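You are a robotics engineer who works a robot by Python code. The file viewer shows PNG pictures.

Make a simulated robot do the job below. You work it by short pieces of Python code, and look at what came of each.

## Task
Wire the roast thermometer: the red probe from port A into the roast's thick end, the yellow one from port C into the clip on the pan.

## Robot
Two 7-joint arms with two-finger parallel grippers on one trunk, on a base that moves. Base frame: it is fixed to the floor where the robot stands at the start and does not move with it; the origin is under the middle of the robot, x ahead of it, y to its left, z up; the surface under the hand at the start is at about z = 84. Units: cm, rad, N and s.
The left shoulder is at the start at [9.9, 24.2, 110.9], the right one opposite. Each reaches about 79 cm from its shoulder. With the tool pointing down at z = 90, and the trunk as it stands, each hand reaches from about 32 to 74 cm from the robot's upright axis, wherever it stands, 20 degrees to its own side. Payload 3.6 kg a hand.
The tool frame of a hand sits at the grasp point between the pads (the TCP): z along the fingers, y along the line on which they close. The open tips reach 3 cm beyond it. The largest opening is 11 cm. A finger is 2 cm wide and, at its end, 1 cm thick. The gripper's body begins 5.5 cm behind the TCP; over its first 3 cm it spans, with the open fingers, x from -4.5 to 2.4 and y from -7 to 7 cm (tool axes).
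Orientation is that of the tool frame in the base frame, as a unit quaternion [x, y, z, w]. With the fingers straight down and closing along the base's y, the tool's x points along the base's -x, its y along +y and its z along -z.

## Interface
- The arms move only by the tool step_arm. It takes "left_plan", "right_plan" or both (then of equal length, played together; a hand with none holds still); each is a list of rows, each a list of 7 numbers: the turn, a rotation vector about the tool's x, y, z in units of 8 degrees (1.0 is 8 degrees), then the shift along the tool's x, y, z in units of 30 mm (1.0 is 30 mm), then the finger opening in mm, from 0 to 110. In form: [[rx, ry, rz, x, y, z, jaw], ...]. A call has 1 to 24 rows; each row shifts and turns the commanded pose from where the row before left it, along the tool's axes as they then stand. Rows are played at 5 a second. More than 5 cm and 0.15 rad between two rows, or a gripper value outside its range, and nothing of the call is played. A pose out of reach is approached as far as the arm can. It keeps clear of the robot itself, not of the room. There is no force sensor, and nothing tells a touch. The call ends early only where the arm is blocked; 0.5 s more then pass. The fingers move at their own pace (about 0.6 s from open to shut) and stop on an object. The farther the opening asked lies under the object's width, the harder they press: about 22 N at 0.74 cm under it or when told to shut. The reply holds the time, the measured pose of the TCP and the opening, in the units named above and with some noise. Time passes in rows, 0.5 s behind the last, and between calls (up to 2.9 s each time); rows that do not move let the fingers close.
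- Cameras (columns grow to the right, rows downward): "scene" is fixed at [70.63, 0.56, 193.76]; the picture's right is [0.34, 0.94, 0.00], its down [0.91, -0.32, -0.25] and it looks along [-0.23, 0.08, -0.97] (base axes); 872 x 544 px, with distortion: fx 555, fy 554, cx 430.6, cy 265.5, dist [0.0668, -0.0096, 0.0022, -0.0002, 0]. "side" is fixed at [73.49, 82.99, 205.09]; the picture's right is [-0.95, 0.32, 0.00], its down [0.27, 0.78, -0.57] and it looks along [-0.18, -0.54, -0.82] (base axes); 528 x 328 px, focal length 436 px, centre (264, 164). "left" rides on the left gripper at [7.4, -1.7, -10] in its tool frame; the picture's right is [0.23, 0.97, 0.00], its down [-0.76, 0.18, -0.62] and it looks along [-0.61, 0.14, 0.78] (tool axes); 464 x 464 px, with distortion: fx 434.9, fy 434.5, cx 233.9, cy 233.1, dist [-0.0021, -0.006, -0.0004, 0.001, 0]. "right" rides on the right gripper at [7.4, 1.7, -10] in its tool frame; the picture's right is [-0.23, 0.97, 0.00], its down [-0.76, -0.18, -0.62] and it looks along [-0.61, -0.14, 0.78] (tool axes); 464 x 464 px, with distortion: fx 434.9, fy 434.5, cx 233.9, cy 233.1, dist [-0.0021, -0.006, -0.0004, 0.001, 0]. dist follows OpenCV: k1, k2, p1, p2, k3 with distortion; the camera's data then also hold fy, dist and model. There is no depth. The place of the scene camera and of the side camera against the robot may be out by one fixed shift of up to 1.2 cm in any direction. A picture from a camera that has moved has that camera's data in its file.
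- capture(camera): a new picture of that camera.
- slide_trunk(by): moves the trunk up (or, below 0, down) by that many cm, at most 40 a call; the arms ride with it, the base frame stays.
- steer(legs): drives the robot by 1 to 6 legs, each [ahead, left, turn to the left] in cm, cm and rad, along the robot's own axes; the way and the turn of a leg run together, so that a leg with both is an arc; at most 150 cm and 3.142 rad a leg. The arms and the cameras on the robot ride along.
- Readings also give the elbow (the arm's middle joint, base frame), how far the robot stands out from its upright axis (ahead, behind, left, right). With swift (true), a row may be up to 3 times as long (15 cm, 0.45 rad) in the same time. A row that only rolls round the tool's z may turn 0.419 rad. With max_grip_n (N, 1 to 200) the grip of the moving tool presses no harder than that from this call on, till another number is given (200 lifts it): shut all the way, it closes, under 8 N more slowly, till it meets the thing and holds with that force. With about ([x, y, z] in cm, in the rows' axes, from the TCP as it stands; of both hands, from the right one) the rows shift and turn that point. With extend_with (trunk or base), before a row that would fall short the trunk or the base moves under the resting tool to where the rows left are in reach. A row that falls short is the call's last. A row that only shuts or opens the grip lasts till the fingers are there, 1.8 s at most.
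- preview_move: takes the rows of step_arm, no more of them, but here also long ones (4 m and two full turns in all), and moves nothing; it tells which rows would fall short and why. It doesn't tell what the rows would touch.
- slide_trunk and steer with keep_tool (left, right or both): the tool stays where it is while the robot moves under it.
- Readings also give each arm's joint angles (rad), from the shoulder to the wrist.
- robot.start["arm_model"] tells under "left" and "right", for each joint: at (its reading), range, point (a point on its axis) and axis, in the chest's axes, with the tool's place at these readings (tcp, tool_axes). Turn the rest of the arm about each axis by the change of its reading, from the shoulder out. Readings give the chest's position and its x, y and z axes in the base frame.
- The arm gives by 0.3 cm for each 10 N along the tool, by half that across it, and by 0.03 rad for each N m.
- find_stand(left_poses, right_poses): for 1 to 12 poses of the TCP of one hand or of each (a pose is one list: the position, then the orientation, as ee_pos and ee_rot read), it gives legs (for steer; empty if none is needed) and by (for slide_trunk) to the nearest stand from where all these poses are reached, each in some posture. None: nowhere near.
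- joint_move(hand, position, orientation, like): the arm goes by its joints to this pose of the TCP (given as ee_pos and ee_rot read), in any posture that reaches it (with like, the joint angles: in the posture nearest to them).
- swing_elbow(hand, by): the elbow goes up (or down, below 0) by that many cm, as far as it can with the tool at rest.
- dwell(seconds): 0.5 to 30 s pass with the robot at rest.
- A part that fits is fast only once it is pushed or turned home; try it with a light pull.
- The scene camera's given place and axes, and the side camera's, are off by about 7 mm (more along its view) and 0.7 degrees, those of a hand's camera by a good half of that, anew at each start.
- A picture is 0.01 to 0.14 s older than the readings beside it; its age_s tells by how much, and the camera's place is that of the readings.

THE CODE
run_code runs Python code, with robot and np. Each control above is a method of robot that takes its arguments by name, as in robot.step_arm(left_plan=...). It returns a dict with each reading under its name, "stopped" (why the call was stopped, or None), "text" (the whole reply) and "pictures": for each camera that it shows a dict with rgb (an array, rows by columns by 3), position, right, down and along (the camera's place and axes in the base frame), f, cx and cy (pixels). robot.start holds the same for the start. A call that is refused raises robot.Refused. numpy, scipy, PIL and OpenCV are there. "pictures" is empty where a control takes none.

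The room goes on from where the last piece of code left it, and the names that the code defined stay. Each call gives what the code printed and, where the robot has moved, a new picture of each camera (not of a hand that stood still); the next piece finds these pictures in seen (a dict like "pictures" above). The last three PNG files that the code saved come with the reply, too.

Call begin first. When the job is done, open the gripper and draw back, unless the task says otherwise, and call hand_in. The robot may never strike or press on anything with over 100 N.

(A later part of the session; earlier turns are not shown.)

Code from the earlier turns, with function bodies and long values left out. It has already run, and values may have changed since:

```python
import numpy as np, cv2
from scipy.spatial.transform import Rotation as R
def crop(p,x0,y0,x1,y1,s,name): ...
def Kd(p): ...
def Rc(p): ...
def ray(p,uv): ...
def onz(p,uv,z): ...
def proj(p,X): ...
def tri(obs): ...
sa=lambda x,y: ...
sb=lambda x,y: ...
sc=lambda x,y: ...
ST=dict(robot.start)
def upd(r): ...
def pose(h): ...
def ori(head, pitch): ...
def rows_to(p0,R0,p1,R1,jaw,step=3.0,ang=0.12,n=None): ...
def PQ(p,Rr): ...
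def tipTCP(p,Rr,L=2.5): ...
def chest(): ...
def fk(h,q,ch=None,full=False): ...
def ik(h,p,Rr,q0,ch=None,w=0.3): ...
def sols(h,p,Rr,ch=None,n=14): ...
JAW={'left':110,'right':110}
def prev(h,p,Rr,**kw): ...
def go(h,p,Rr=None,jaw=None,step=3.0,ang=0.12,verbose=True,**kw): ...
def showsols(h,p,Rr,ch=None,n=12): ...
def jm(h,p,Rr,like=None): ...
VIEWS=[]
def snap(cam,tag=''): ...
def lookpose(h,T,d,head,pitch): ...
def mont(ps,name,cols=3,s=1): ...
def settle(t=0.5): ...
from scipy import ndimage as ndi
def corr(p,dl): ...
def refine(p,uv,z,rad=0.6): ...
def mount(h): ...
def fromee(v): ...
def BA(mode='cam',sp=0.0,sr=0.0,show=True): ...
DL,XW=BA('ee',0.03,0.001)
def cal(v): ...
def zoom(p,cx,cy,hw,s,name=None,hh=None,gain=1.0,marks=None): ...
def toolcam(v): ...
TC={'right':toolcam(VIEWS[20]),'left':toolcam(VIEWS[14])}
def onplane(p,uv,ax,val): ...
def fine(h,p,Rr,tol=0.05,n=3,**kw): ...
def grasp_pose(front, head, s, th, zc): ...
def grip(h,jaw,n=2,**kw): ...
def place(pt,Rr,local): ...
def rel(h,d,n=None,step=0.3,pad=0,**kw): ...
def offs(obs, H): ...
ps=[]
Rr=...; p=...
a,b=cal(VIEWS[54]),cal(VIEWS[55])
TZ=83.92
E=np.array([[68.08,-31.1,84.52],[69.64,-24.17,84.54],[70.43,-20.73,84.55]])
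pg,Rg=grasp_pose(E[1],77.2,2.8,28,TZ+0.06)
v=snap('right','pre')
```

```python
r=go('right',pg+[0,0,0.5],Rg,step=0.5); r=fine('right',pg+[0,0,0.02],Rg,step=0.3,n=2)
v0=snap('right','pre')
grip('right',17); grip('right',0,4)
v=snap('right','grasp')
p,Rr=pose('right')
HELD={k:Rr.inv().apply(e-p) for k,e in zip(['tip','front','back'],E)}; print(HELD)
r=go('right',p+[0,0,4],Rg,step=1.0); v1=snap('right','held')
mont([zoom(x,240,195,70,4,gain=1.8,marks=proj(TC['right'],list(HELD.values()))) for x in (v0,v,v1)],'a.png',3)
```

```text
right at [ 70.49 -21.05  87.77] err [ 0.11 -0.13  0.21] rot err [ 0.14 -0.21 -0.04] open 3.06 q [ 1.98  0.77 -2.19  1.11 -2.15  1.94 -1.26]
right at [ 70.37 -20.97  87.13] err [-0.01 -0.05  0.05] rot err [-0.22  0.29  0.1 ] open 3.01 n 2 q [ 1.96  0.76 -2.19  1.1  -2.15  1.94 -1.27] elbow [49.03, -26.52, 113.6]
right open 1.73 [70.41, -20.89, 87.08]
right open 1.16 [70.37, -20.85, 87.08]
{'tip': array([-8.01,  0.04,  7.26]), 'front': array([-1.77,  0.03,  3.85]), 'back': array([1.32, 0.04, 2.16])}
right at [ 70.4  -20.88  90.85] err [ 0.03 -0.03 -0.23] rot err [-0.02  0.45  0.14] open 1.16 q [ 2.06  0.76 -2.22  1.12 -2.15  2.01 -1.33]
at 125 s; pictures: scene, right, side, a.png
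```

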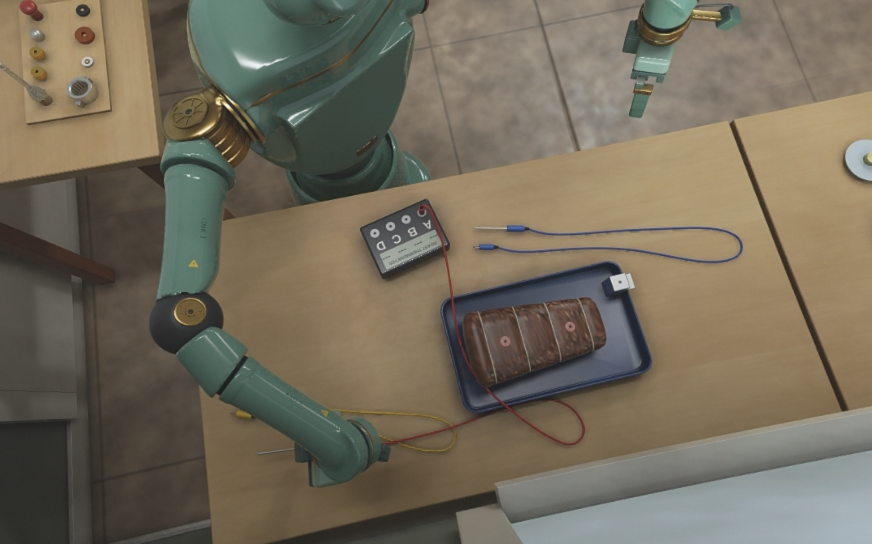

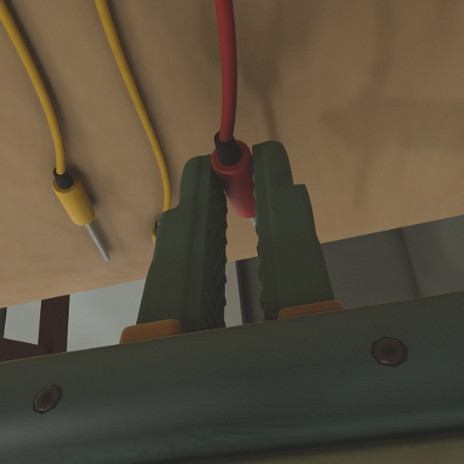

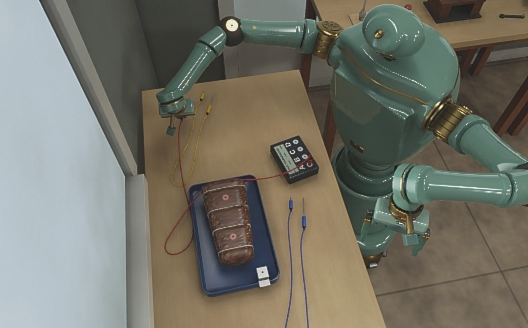

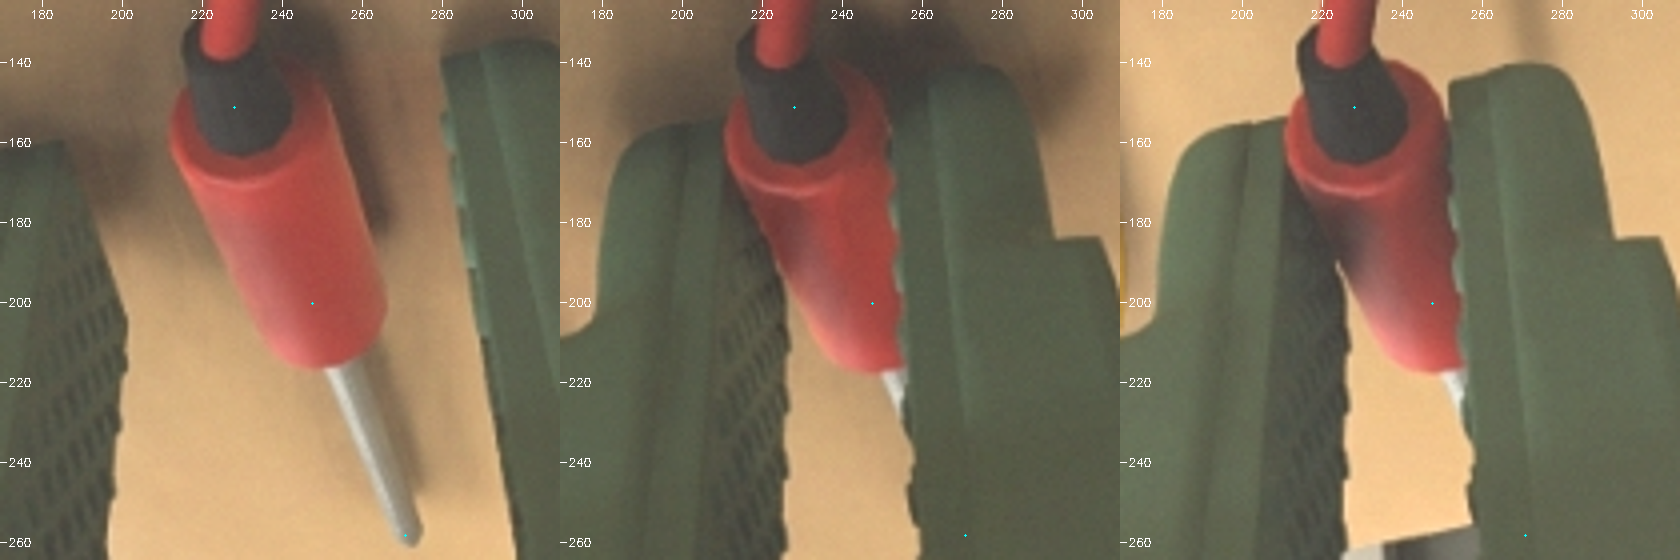

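```python
for k in HELD: HELD[k][1]=0.0
ax=HELD['tip']-HELD['back']; print('axis angle',np.degrees(np.arctan2(ax[2],-ax[0])))
r=go('right',[70,-16,104],ori(77,0),step=2,ang=0.1)
RT=ori(70,62)
r=go('right',[68,-2,113],RT,step=2,ang=0.1)
pT=place(XW['thick']+[0,0,3],RT,HELD['tip']); print(pT)
r=go('right',pT+[0,0,5],RT,step=2); r=go('right',pT,RT,step=1.5); print(ST['right_elbow'])
settle(); v=snap('right','overT')
q=np.array(ST['left_joint angles'])
for hd,pt,d in [(70,-25,12),(40,-25,12),(100,-25,12),(10,-25,12)]:
    p,Rr=lookpose('left',XW['thick']+[0,0,1],d,hd,pt); q1,e=ik('left',p,Rr,q); print(hd,p,q1,round(e,2),fk('left',q1,full=True)[2][3])
for hd,pt,d in [(-10,100,12),(-30,100,12),(-60,100,12)]:
    p,Rr=lookpose('left',XW['thick']+[0,0,1],d,hd,pt); print(hd,p); showsols('left',p,Rr,n=4)
```

```text
axis angle 28.681359001593783
right at [ 69.86 -16.13 104.04] err [-0.14 -0.13  0.04] rot err [ 0.36 -0.45  0.09] open 1.16 q [ 2.29  0.93 -1.99  1.25 -1.97  2.02 -1.33]
right at [ 67.83  -1.83 113.07] err [-0.17  0.17  0.07] rot err [ 0.21  0.07 -0.27] open 1.16 q [ 1.92  1.18 -1.38  1.68 -1.4   0.97 -0.62]
[ 63.92  14.78 106.05]
right at [ 63.92  14.7  111.1 ] err [ 0.   -0.08  0.05] rot err [0.05 0.06 0.28] open 1.16 q [ 1.97  0.82 -1.51  1.71 -1.77  0.77 -0.04]
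right at [ 63.96  14.79 106.07] err [0.04 0.01 0.02] rot err [-0.    0.17 -0.04] open 1.16 q [ 1.87  0.83 -1.53  1.75 -1.88  0.68  0.05]
[48.46, -27.95, 112.28]
70 [66.85 27.78 99.01] [ 1.9  -0.19 -1.7   0.19 -1.67  2.    0.58] 9.02 [ 30.48  30.11 113.45]
40 [71.83 25.36 99.01] [ 1.91 -0.26 -1.78  0.19 -1.73  2.06  0.1 ] 15.81 [ 30.7   27.84 113.55]
100 [61.33 27.38 99.01] [ 1.9  -0.17 -1.7   0.19 -1.59  1.91  1.09] 0.92 [ 30.39  30.65 113.59]
10 [74.93 20.78 99.01] [ 1.93 -0.37 -1.89  0.19 -1.79  2.08 -0.37] 19.99 [ 30.73  24.53 113.67]
-10 [54.77 20.77 99.1 ]
   [ 0.43 -0.25 -0.35  1.9  -2.83  0.59 -0.69] elbow [11.04 21.26 82.01]
   [ 1.7   0.41 -1.96  1.9   2.12  1.28  1.75] elbow [ 22.45  46.84 106.91]
   [ 1.7   0.41 -1.95  1.9  -0.31 -1.27 -0.69] elbow [ 22.38  46.89 106.74]
   [ 1.66  0.43 -1.91  1.9  -0.33 -1.24 -0.74] elbow [ 21.96  47.1  105.7 ]
-30 [56.57 24.   99.1 ]
   [ 1.33  0.58 -1.42  1.69 -1.3  -0.33 -0.51] elbow [16.41 49.33 98.79]
   [ 1.66  0.56 -1.87  1.69  1.68  0.67  2.54] elbow [ 19.02  49.92 106.18]
   [ 1.75  0.53 -1.99  1.69 -1.06 -0.77 -0.19] elbow [ 19.85  49.54 108.26]
   [ 1.03  0.48 -1.01  1.69 -2.83  0.02  0.6 ] elbow [14.56 45.93 92.06]
-60 [61.03 27.23 99.1 ]
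   [ 1.65  0.3  -1.87  0.85 -2.24 -1.23  1.37] elbow [ 24.39  44.14 105.44]
   [ 1.24  0.2  -0.76  0.85 -1.04  1.26 -1.94] elbow [22.87 40.72 96.11]
at 135 s; pictures: scene, right, side
```

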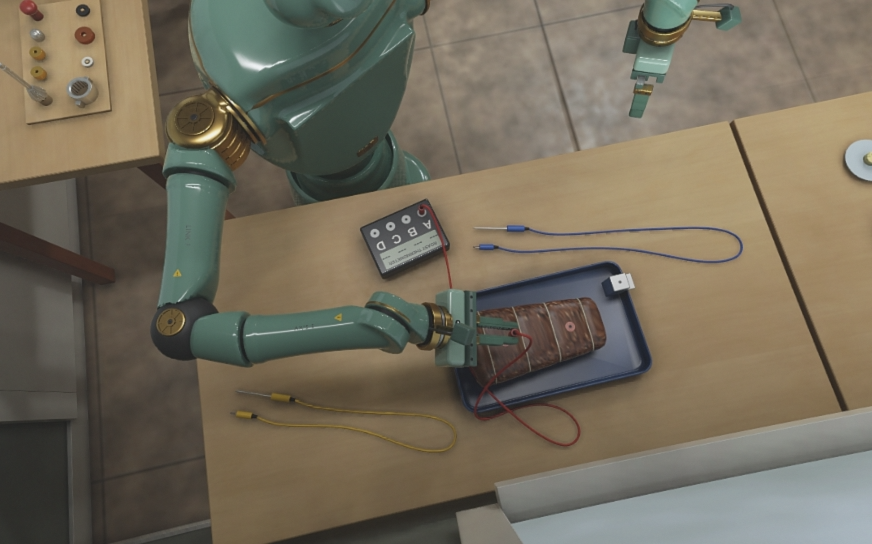

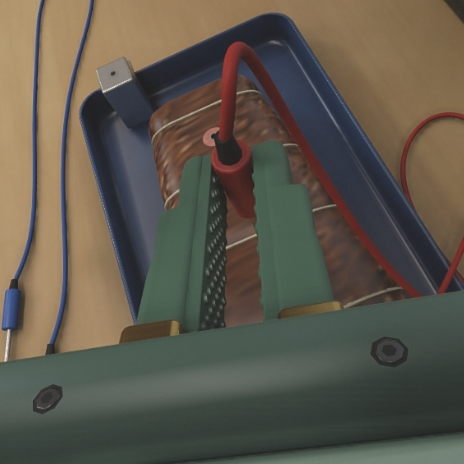

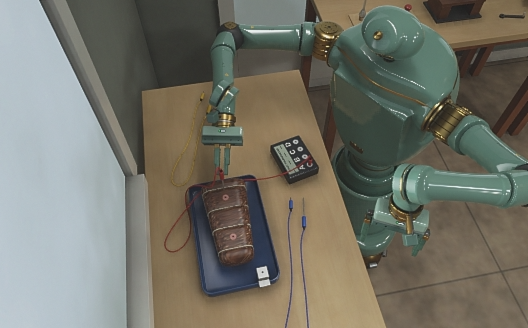

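```python
q=np.array(ST['left_joint angles'])
for hd,pt,d in [(100,-20,12),(105,-22,13),(110,-25,14),(130,-25,14),(150,-25,16),(160,-25,17)]:
    p,Rr=lookpose('left',XW['thick']+[0,0,1],d,hd,pt); q,e=ik('left',p,Rr,q); print(hd,p,q,round(e,2),fk('left',q,full=True)[2][3])
```

```text
100 [61.42 26.88 99.91] [ 1.93 -0.2  -1.7   0.19 -1.68  1.94  1.12] 1.11 [ 30.46  29.61 114.36]
105 [ 60.18  27.54 100.06] [ 1.92 -0.24 -1.69  0.06 -1.69  1.98  1.1 ] 0.29 [ 30.61  28.41 114.1 ]
110 [58.76 28.18 99.92] [ 1.91 -0.21 -1.58  0.06 -1.76  1.98  1.15] 2.09 [ 30.52  29.26 114.17]
130 [55.4  25.45 99.92] [ 1.91 -0.27 -1.12  0.06 -2.25  1.93  1.56] 7.4 [ 30.49  27.58 115.51]
150 [ 51.5   22.36 100.83] [ 1.96 -0.37 -1.    0.06 -2.49  1.94  2.  ] 12.34 [ 30.25  24.56 116.97]
160 [ 49.95  20.14 101.28] [ 1.51  0.19 -0.97  1.72 -2.83  2.2   2.88] 0.0 [ 25.79  41.38 103.67]
at 135 s; pictures: none, as the robot has not moved
```

```python
q0=np.array(ST['left_joint angles'])
for hd,pt,d in [(100,-20,12),(110,-25,14),(130,-25,14),(150,-25,16),(160,-25,17)]:
    p,Rr=lookpose('left',XW['thick']+[0,0,1],d,hd,pt); q,e=ik('left',p,Rr,np.array([2.0,0.2,-1.7,1.3,-1.9,2,1.5])); print(hd,p,q,round(e,2),fk('left',q,full=True)[2][3])
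p,Rr=lookpose('left',XW['thick']+[0,0,1],16,150,-25)
prev('left',p+[-2,8,8],Rr)
```

```text
100 [61.42 26.88 99.91] [ 1.92 -0.2  -1.62  0.19 -1.76  1.95  1.12] 1.11 [ 30.46  29.61 114.36]
110 [58.76 28.18 99.92] [ 1.87  0.13 -1.47  0.78 -1.78  1.76  1.62] 0.0 [ 27.57  39.59 113.44]
130 [55.4  25.45 99.92] [ 1.79  0.3  -1.35  1.29 -1.99  1.63  2.35] 0.0 [ 24.86  44.27 111.38]
150 [ 51.5   22.36 100.83] [ 1.71  0.33 -1.22  1.62 -2.34  1.79  2.89] 0.0 [ 24.28  44.97 109.04]
160 [ 49.95  20.14 101.28] [ 1.57  0.23 -1.05  1.72 -2.7   2.09  2.97] 0.0 [ 25.56  42.41 105.36]
every row is in reach
at 135 s; pictures: scene, side
```

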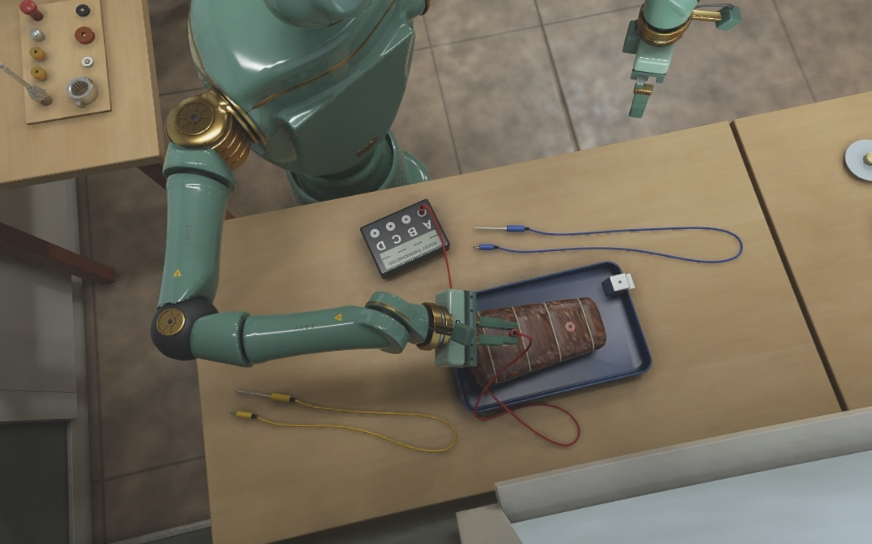

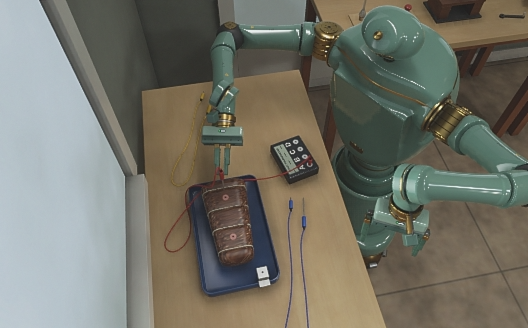

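```python
r=upd(robot.steer(legs=[[0,0,-0.32]],keep_tool='right')); print(ST['robot x, y, heading'],ST['right_ee_pos'],ST['left_ee_pos'],ST['right_joint angles'],ST['right_elbow'])
RT=ori(70,61.4)
fine('right',place(XW['thick']+[0,0,1.0],RT,HELD['tip']),RT,step=0.7,n=2)
LP1=lookpose('left',XW['thick']+[0,0,1],16,145,-25); LP2=lookpose('left',XW['thick']+[0,0,1],13,90,-24)
r=go('left',[48,36,110],ori(100,-15))
r=go('left',LP1[0]+[-1,3,4],LP1[1]); r=go('left',*LP1); settle(); v1=snap('left','overT'); print(ST['left_elbow'])
r=go('left',*LP2); settle(); v2=snap('left','overT')
def mks(v,H):
    pr,Rr=v['right_pose']; return proj(cal(v),[H]+[pr+Rr.apply(HELD[k]) for k in HELD])
print(mks(v1,XW['thick']),mks(v2,XW['thick']))
mont([zoom(v,233,245,50,7,gain=1.4,marks=mks(v,XW['thick'])) for v in(v1,v2)],'a.png',2)
mont([v1,v2],'b.png',2)
```

```text
[0.36, -0.39, 0.1] [64.11, 15.07, 106.05] [47.5, 38.84, 111.95] [1.819, 0.265, -1.471, 1.309, -1.642, 0.705, -0.312] [43.68, -25.72, 111.95]
right at [ 63.9   14.83 104.01] err [-0.06 -0.05 -0.07] rot err [-0.18  0.14 -0.11] open 1.16 n 2 q [ 1.79  0.27 -1.49  1.31 -1.66  0.68 -0.31] elbow [43.87, -25.68, 111.24]
left at [ 47.99  35.85 110.15] err [-0.01 -0.15  0.15] rot err [ 0.09 -0.22  0.09] open 11.01 q [ 2.29  1.02 -1.7   1.6  -1.8   2.08  1.58]
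left at [ 51.21  26.69 104.61] err [ 0.21  0.19 -0.22] rot err [-0.38  0.29 -0.05] open 11.01 q [ 2.04  0.98 -1.53  1.93 -1.93  1.58  2.93]
left at [ 51.83  23.42 101.04] err [-0.17 -0.08  0.21] rot err [ 0.27 -0.04 -0.11] open 11.01 q [ 1.85  0.9  -1.39  1.95 -2.09  1.62  3.01]
[26.72, 49.43, 112.43]
left at [62.8  28.78 99.51] err [-0.19  0.17 -0.15] rot err [-0.08  0.13  0.22] open 11.01 q [ 1.9   0.54 -1.57  0.89 -1.74  1.9   1.24]
[[234.15 217.3 ]
 [232.24 229.63]
 [221.62 336.38]
 [215.3  400.08]] [[234.51 221.78]
 [233.75 235.36]
 [221.71 356.45]
 [214.32 431.1 ]]
at 149 s; pictures: scene, right, left, side, a.png, b.png
```

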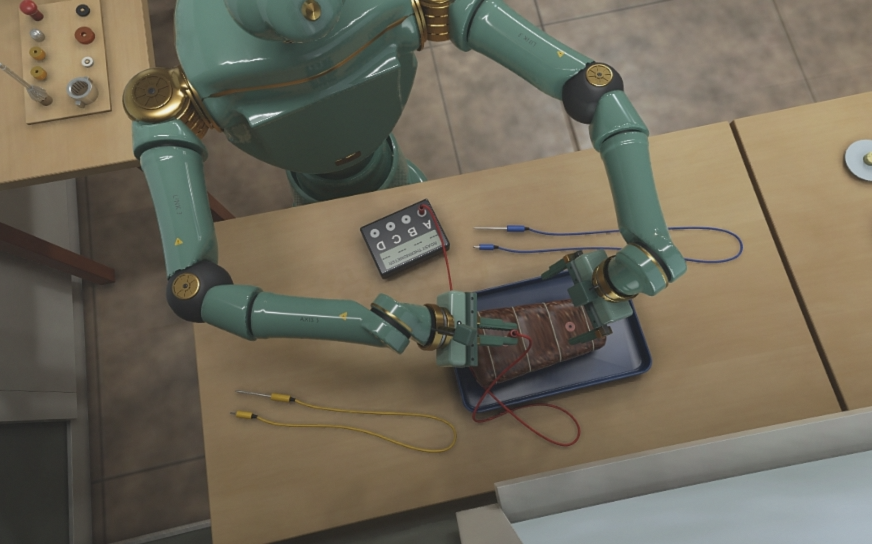

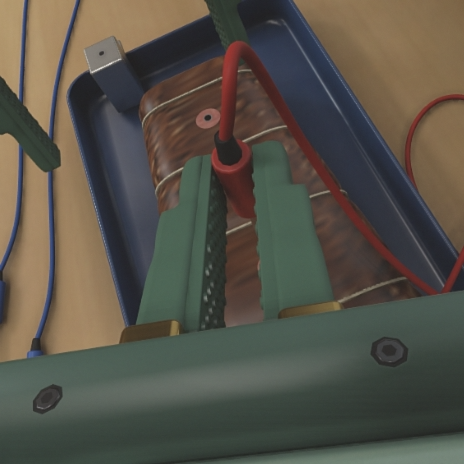

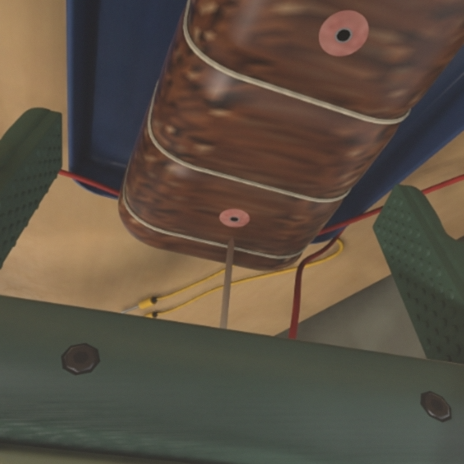

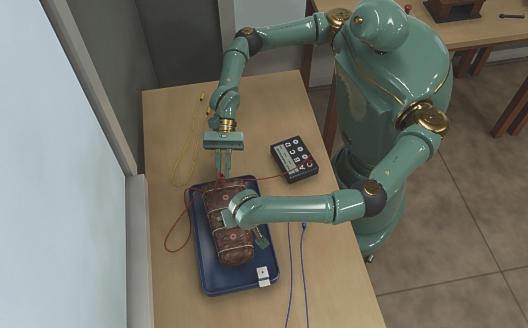

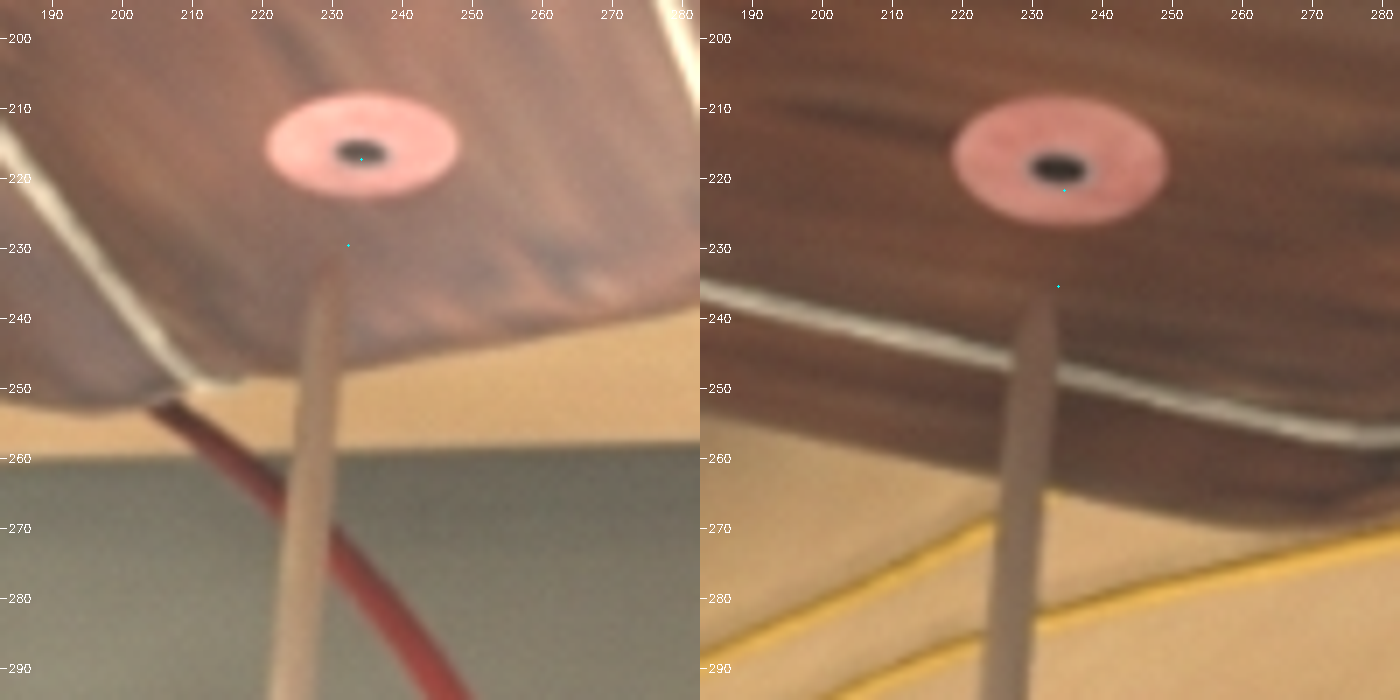

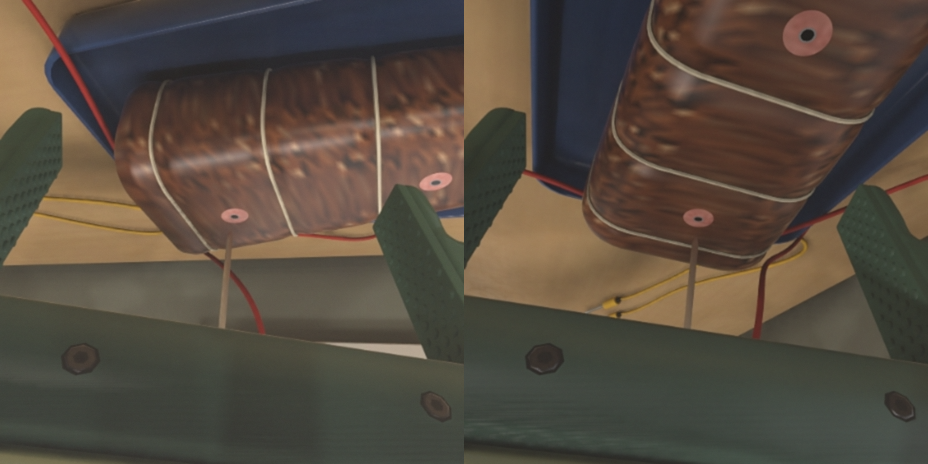

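```python
c1,c2=cal(v1),cal(v2)
d,e=offs([(c1,(234.1,216.3),(229.9,230)),(c2,(233.8,218.7),(231.7,234.5))],XW['thick']); print(d,e)
def axis(obs):
    ns=[]
    for c,a,b in obs:
        n=np.cross(ray(c,a)[1],ray(c,b)[1]); ns.append(n/np.linalg.norm(n))
    u=np.linalg.svd(np.array(ns))[2][-1]; u=u*np.sign(u[2]); return u,np.degrees(u[:2])
print(axis([(c1,(228.2,250),(225.2,290)),(c2,(230.2,250),(226.4,290))]))
mont([zoom(v,228,290,50,7,gain=1.4) for v in(v1,v2)],'a.png',2)
pr,Rr=pose('right'); print(Rr.apply(HELD['back']-HELD['tip'])/10.6)
```

```text
[ 0.01 -0.2   0.99] [ 0.09 -0.25  0.03  0.24]
(array([0.  , 0.03, 1.  ]), array([0.26, 1.72]))
[0. 0. 1.]
at 149 s; pictures: a.png
```

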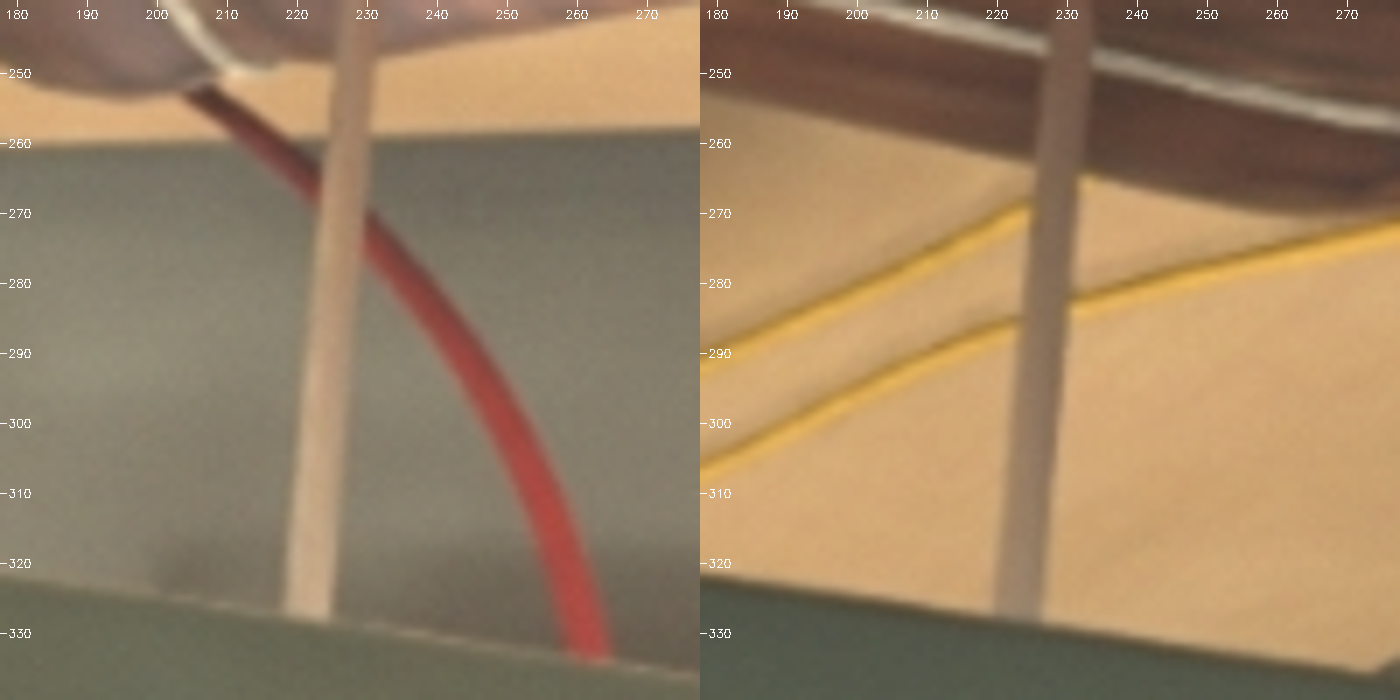

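```python
u,dg=axis([(c1,(228.2,250),(221.6,325)),(c2,(230.2,250),(223.2,325))]); print(dg)
def relrot(h,d,w,local,n=3):
    # shift point 'local' (tool frame) by d, and turn about it by world rotvec w
    p,Rr=pose(h); R1=R.from_rotvec(w)*Rr; p1=p+Rr.apply(local)+np.array(d)-R1.apply(local)
    r=upd(robot.step_arm(**{h+'_plan':rows_to(p,Rr,p1,R1,JAW[h],n=n)})); a,b=pose(h)
    print('pt moved',a+b.apply(local)-p-Rr.apply(local),'asked',np.array(d),'rot',np.degrees((b*Rr.inv()).as_rotvec())); return r
relrot('right',[-0.01,0.2,-0.65],np.cross(u,[0,0,1]),HELD['tip'],4)
settle(); v2=snap('left','overT')
r=go('left',*LP1); settle(); v1=snap('left','overT')
mont([zoom(v,233,230,35,9,gain=1.4) for v in(v1,v2)],'a.png',2)
```

```text
[0.49 0.86]
pt moved [-0.01  0.34 -0.53] asked [-0.01  0.2  -0.65] rot [ 0.76 -0.71 -0.16]
left at [ 51.97  23.43 100.76] err [-0.03 -0.07 -0.07] rot err [ 0.09 -0.45  0.13] open 11.01 q [ 1.83  0.9  -1.38  1.96 -2.11  1.62  3.02]
at 153 s; pictures: scene, right, left, side, a.png
```

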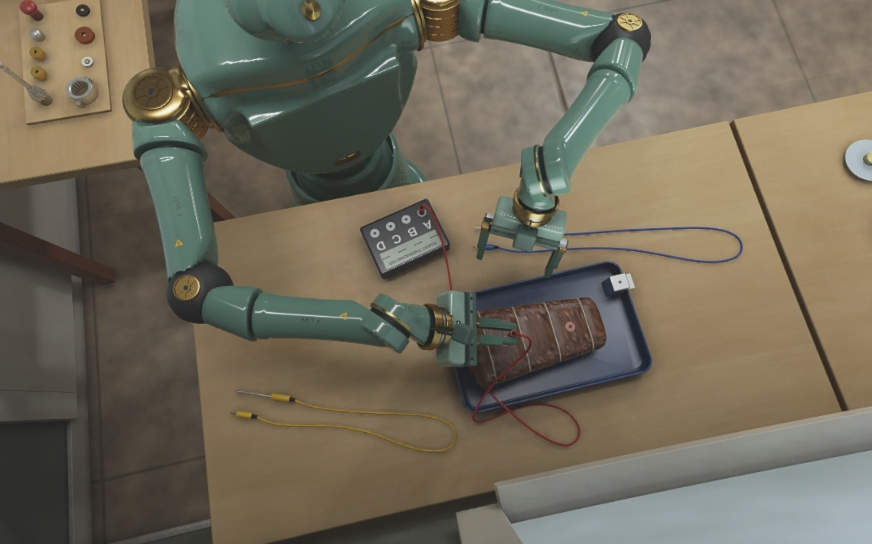

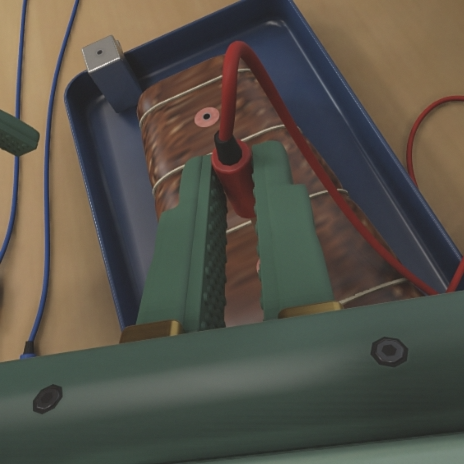

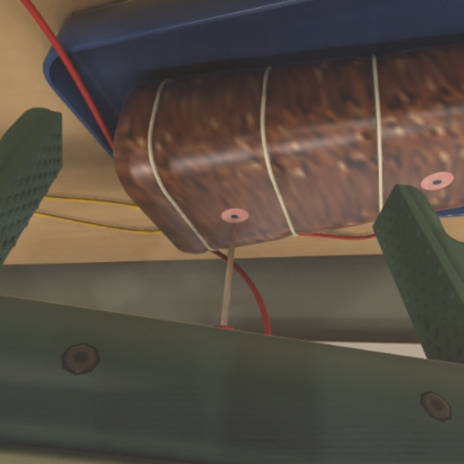

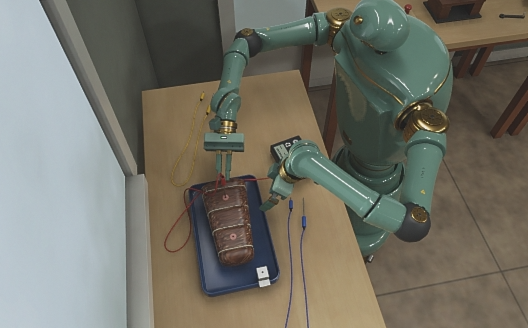

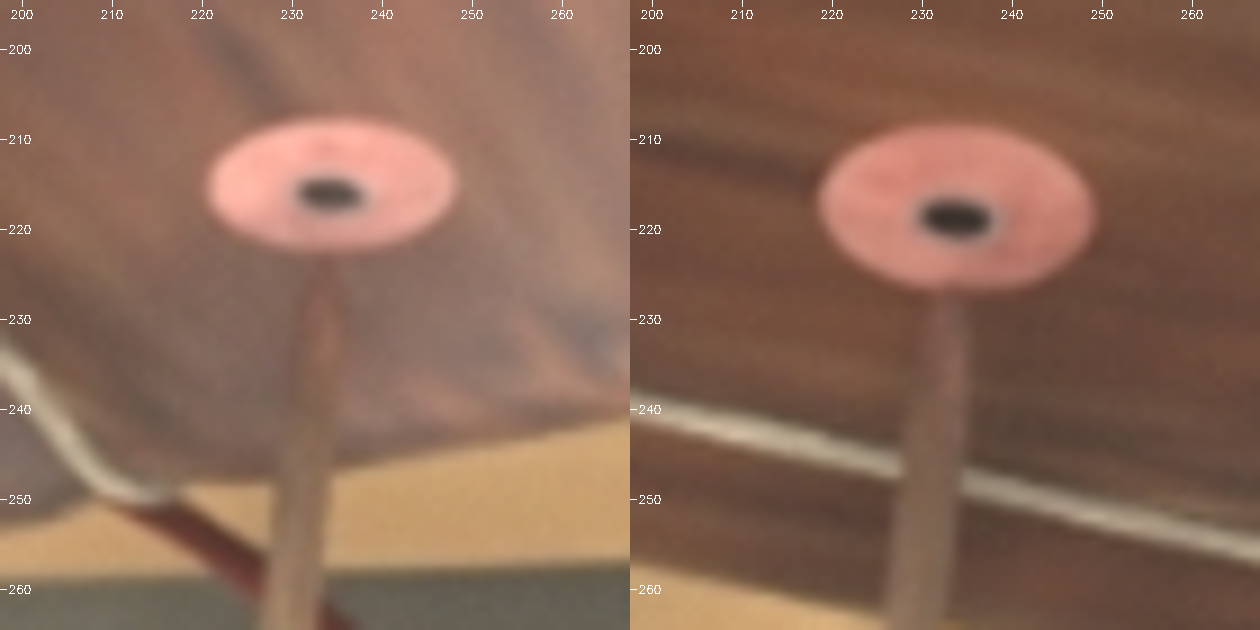

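```python
ims=[]
for d in ([0,0,-0.7],[0,0,-0.8]):
    rel('right',d,step=0.15); vl=snap('left','insT'); vr=snap('right','insT'); ims+=[zoom(vl,233,265,70,5,gain=1.3),zoom(vr,246,210,70,5,gain=1.3)]
mont(ims,'a.png',2)
```

```text
right moved [ 0.01 -0.19 -0.66] asked [ 0.   0.  -0.7] rot [-0.07 -0.    0.17] at [ 63.92  14.94 102.75] open 1.16
right moved [-0.01  0.16 -0.86] asked [ 0.   0.  -0.8] rot [-0.03  0.05 -0.06] at [ 63.91  15.1  101.89] open 1.16
at 155 s; pictures: scene, right, side, a.png
```

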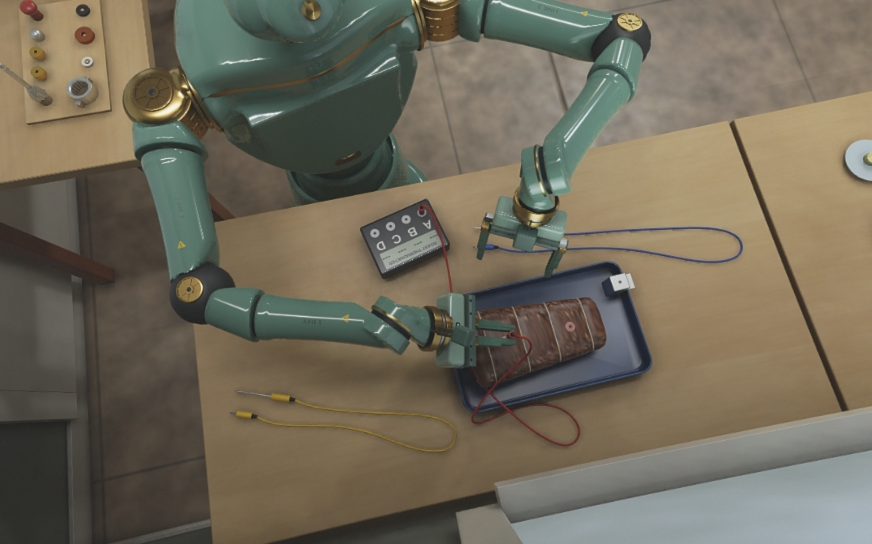

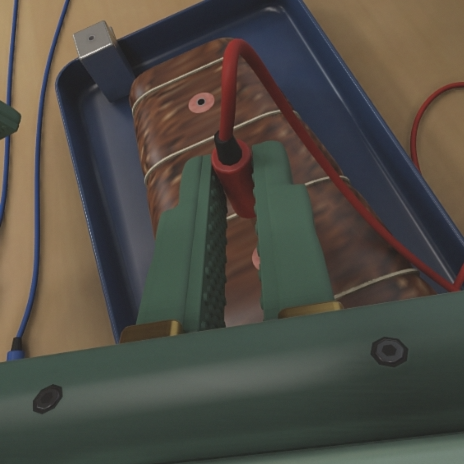

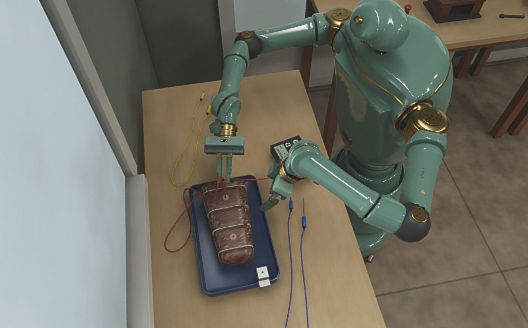

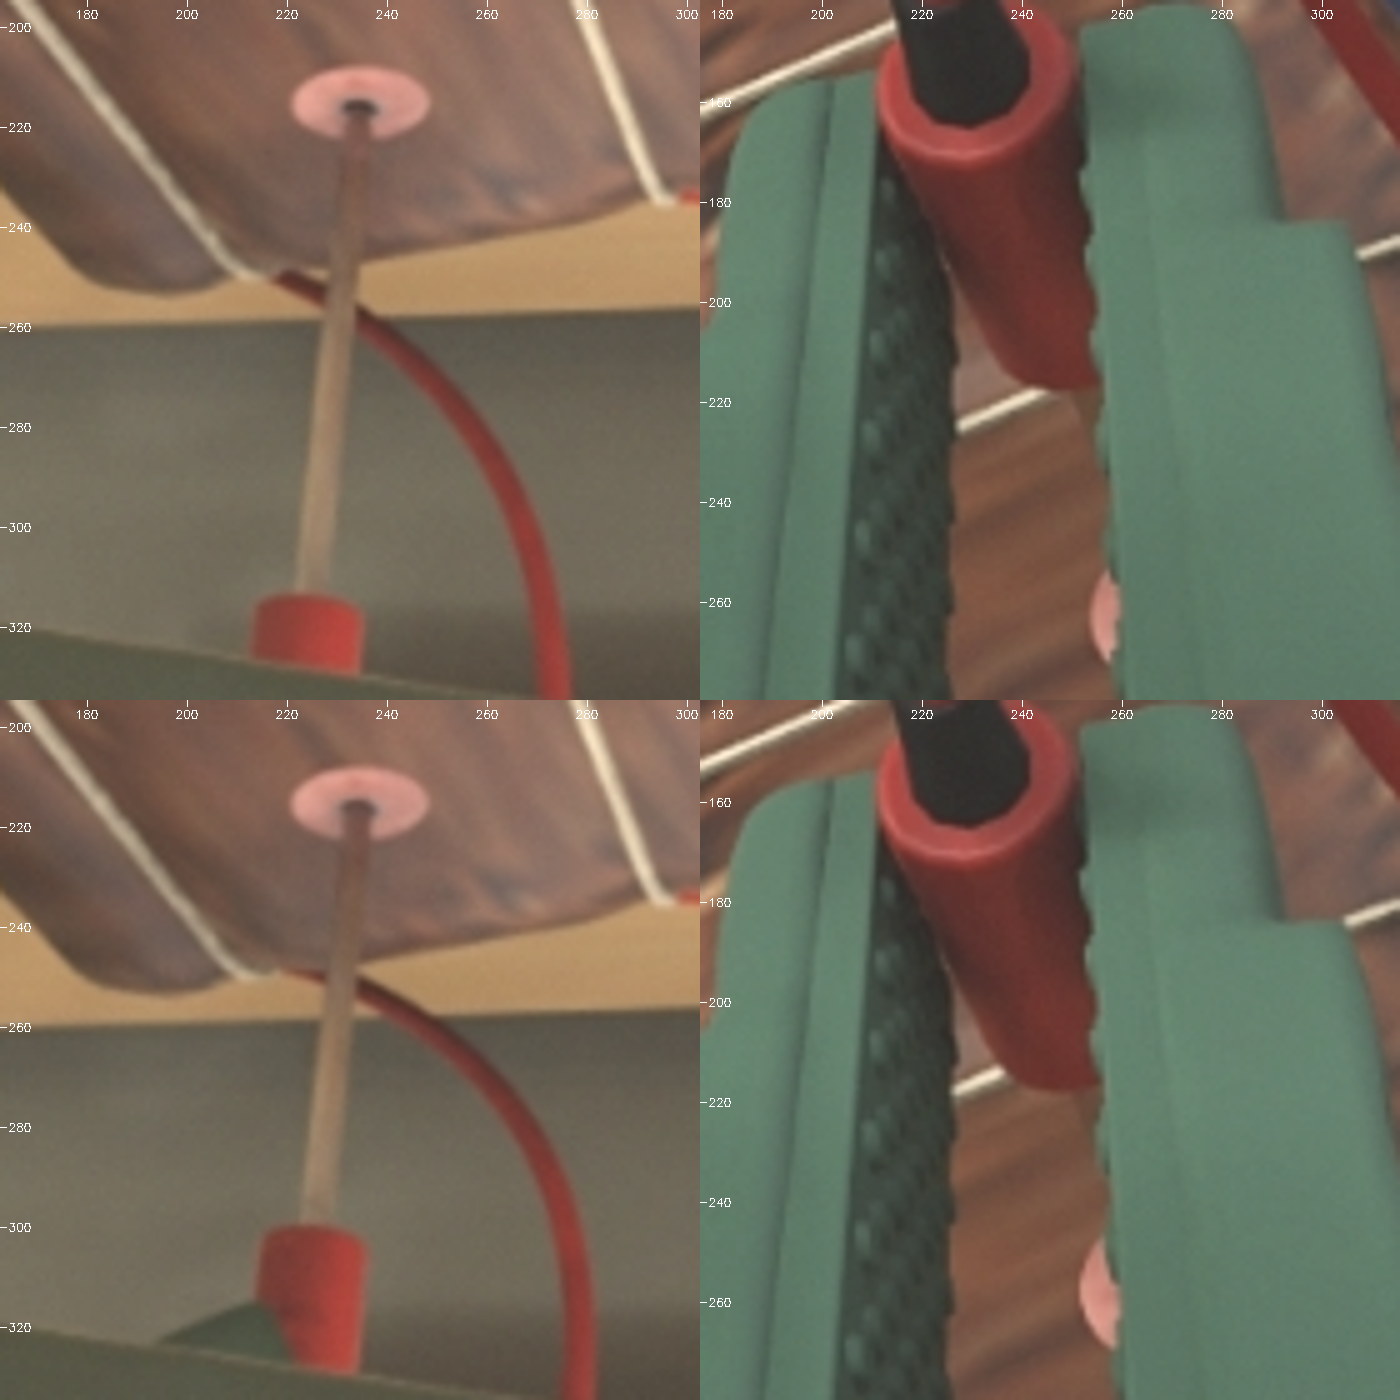

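```python
z0=pose('right')[0][2]; cmd=0; ims=[]
for i in range(11):
    rel('right',[0,0,-0.5],step=0.17); cmd+=0.5
    lag=cmd-(z0-pose('right')[0][2]); print('   cmd',cmd,'lag',round(lag,2))
    vl=snap('left','insT'); ims.append(zoom(vl,233,265,70,3,gain=1.3))
    if lag>0.3: break
vr=snap('right','insT'); ims.append(zoom(vr,246,210,70,3,gain=1.3))
mont(ims,'a.png',4)
```

```text
right moved [-0.02 -0.04 -0.55] asked [ 0.   0.  -0.5] rot [0.07 0.17 0.  ] at [ 63.89  15.06 101.34] open 1.16
   cmd 0.5 lag -0.05
right moved [-0.08 -0.1  -0.39] asked [ 0.   0.  -0.5] rot [ 0.15 -0.21 -0.01] at [ 63.81  14.96 100.95] open 1.16
   cmd 1.0 lag 0.06
right moved [ 0.07  0.07 -0.41] asked [ 0.   0.  -0.5] rot [0. 0. 0.] at [ 63.88  15.03 100.54] open 1.16
   cmd 1.5 lag 0.15
right moved [ 0.05 -0.07 -0.43] asked [ 0.   0.  -0.5] rot [ 0.2  -0.18 -0.09] at [ 63.93  14.96 100.11] open 1.16
   cmd 2.0 lag 0.22
right moved [-0.04  0.02 -0.54] asked [ 0.   0.  -0.5] rot [0.08 0.06 0.05] at [63.89 14.98 99.57] open 1.16
   cmd 2.5 lag 0.18
right moved [ 0.   -0.1  -0.58] asked [ 0.   0.  -0.5] rot [-0.07  0.27  0.06] at [63.89 14.88 98.99] open 1.16
   cmd 3.0 lag 0.1
right moved [-0.02  0.07 -0.23] asked [ 0.   0.  -0.5] rot [ 0.13 -0.29  0.13] at [63.87 14.95 98.76] open 1.16
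   cmd 3.5 lag 0.37
at 161 s; pictures: scene, right, side, a.png
```

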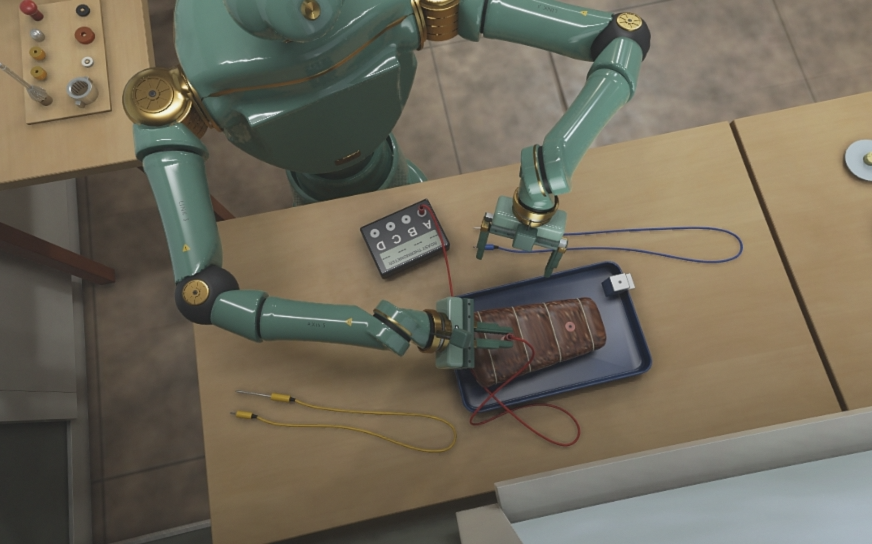

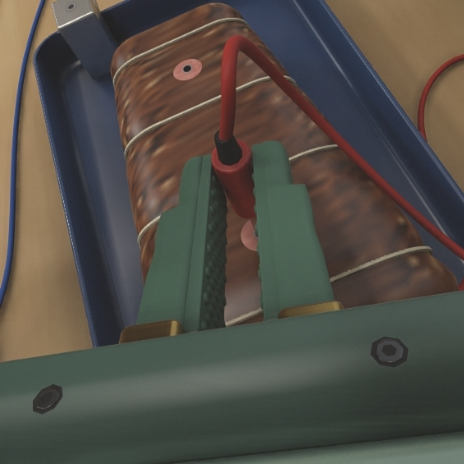

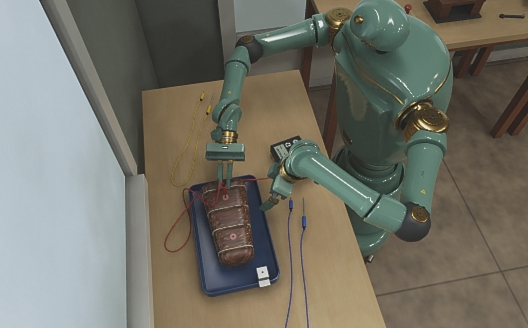

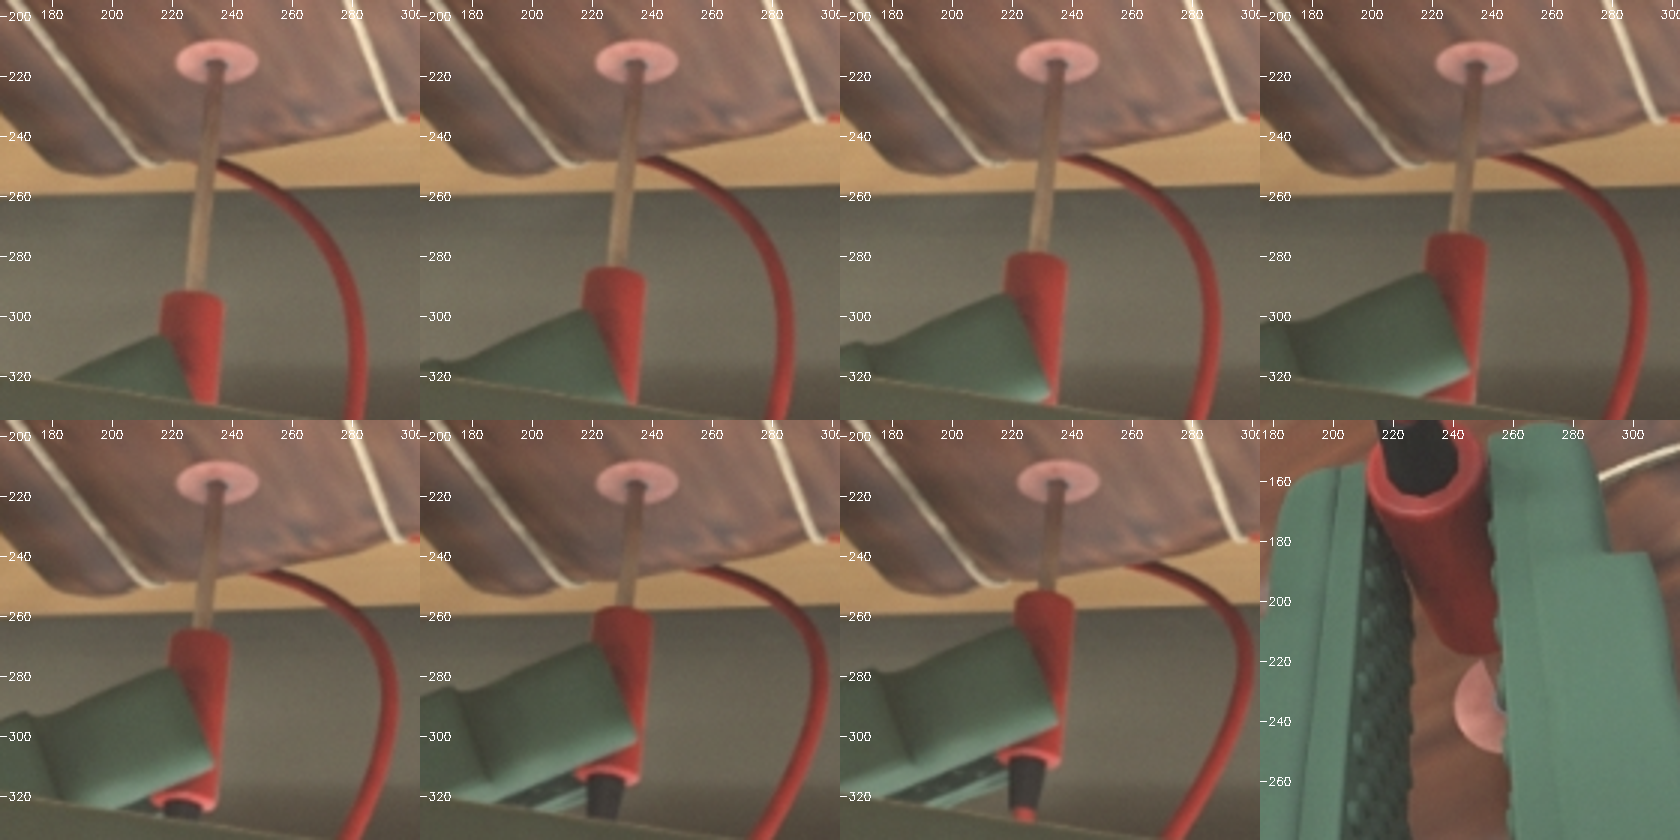

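```python
def edge_y(v,x0,x1,y0,y1,ch='r'):
    a=np.asarray(v['rgb'],float)[y0:y1,x0:x1].mean(1)
    s=a[:,0]/(a[:,1]+a[:,2]+1) if ch=='r' else (a[:,0]+a[:,1])/(a[:,2]+10)
    g=np.gradient(ndi.gaussian_filter1d(s,0.8)); i=int(np.argmax(g[1:-1]))+1
    return y0+i+0.5*(g[i-1]-g[i+1])/(g[i-1]-2*g[i]+g[i+1])
print('edge',edge_y(vl,227,234,226,270))
ims=[]
for i in range(10):
    rel('right',[0,0,-0.25],step=0.09); cmd+=0.25
    lag=cmd-(z0-pose('right')[0][2])
    vl=snap('left','insT'); ims.append(zoom(vl,233,255,52,4,gain=1.3)); print('   cmd',cmd,'lag',round(lag,2),'edge',round(edge_y(vl,227,234,222,270),1))
    if lag>0.58: break
vr=snap('right','insT'); ims.append(zoom(vr,246,200,52,4,gain=1.3))
mont(ims,'a.png',4)
```

```text
edge 251.61206828638706
right moved [-0.02 -0.02 -0.03] asked [ 0.    0.   -0.25] rot [ 0.08 -0.18 -0.2 ] at [63.85 14.93 98.73] open 1.16
   cmd 3.75 lag 0.59 edge 251.5
at 162 s; pictures: scene, side, a.png
```

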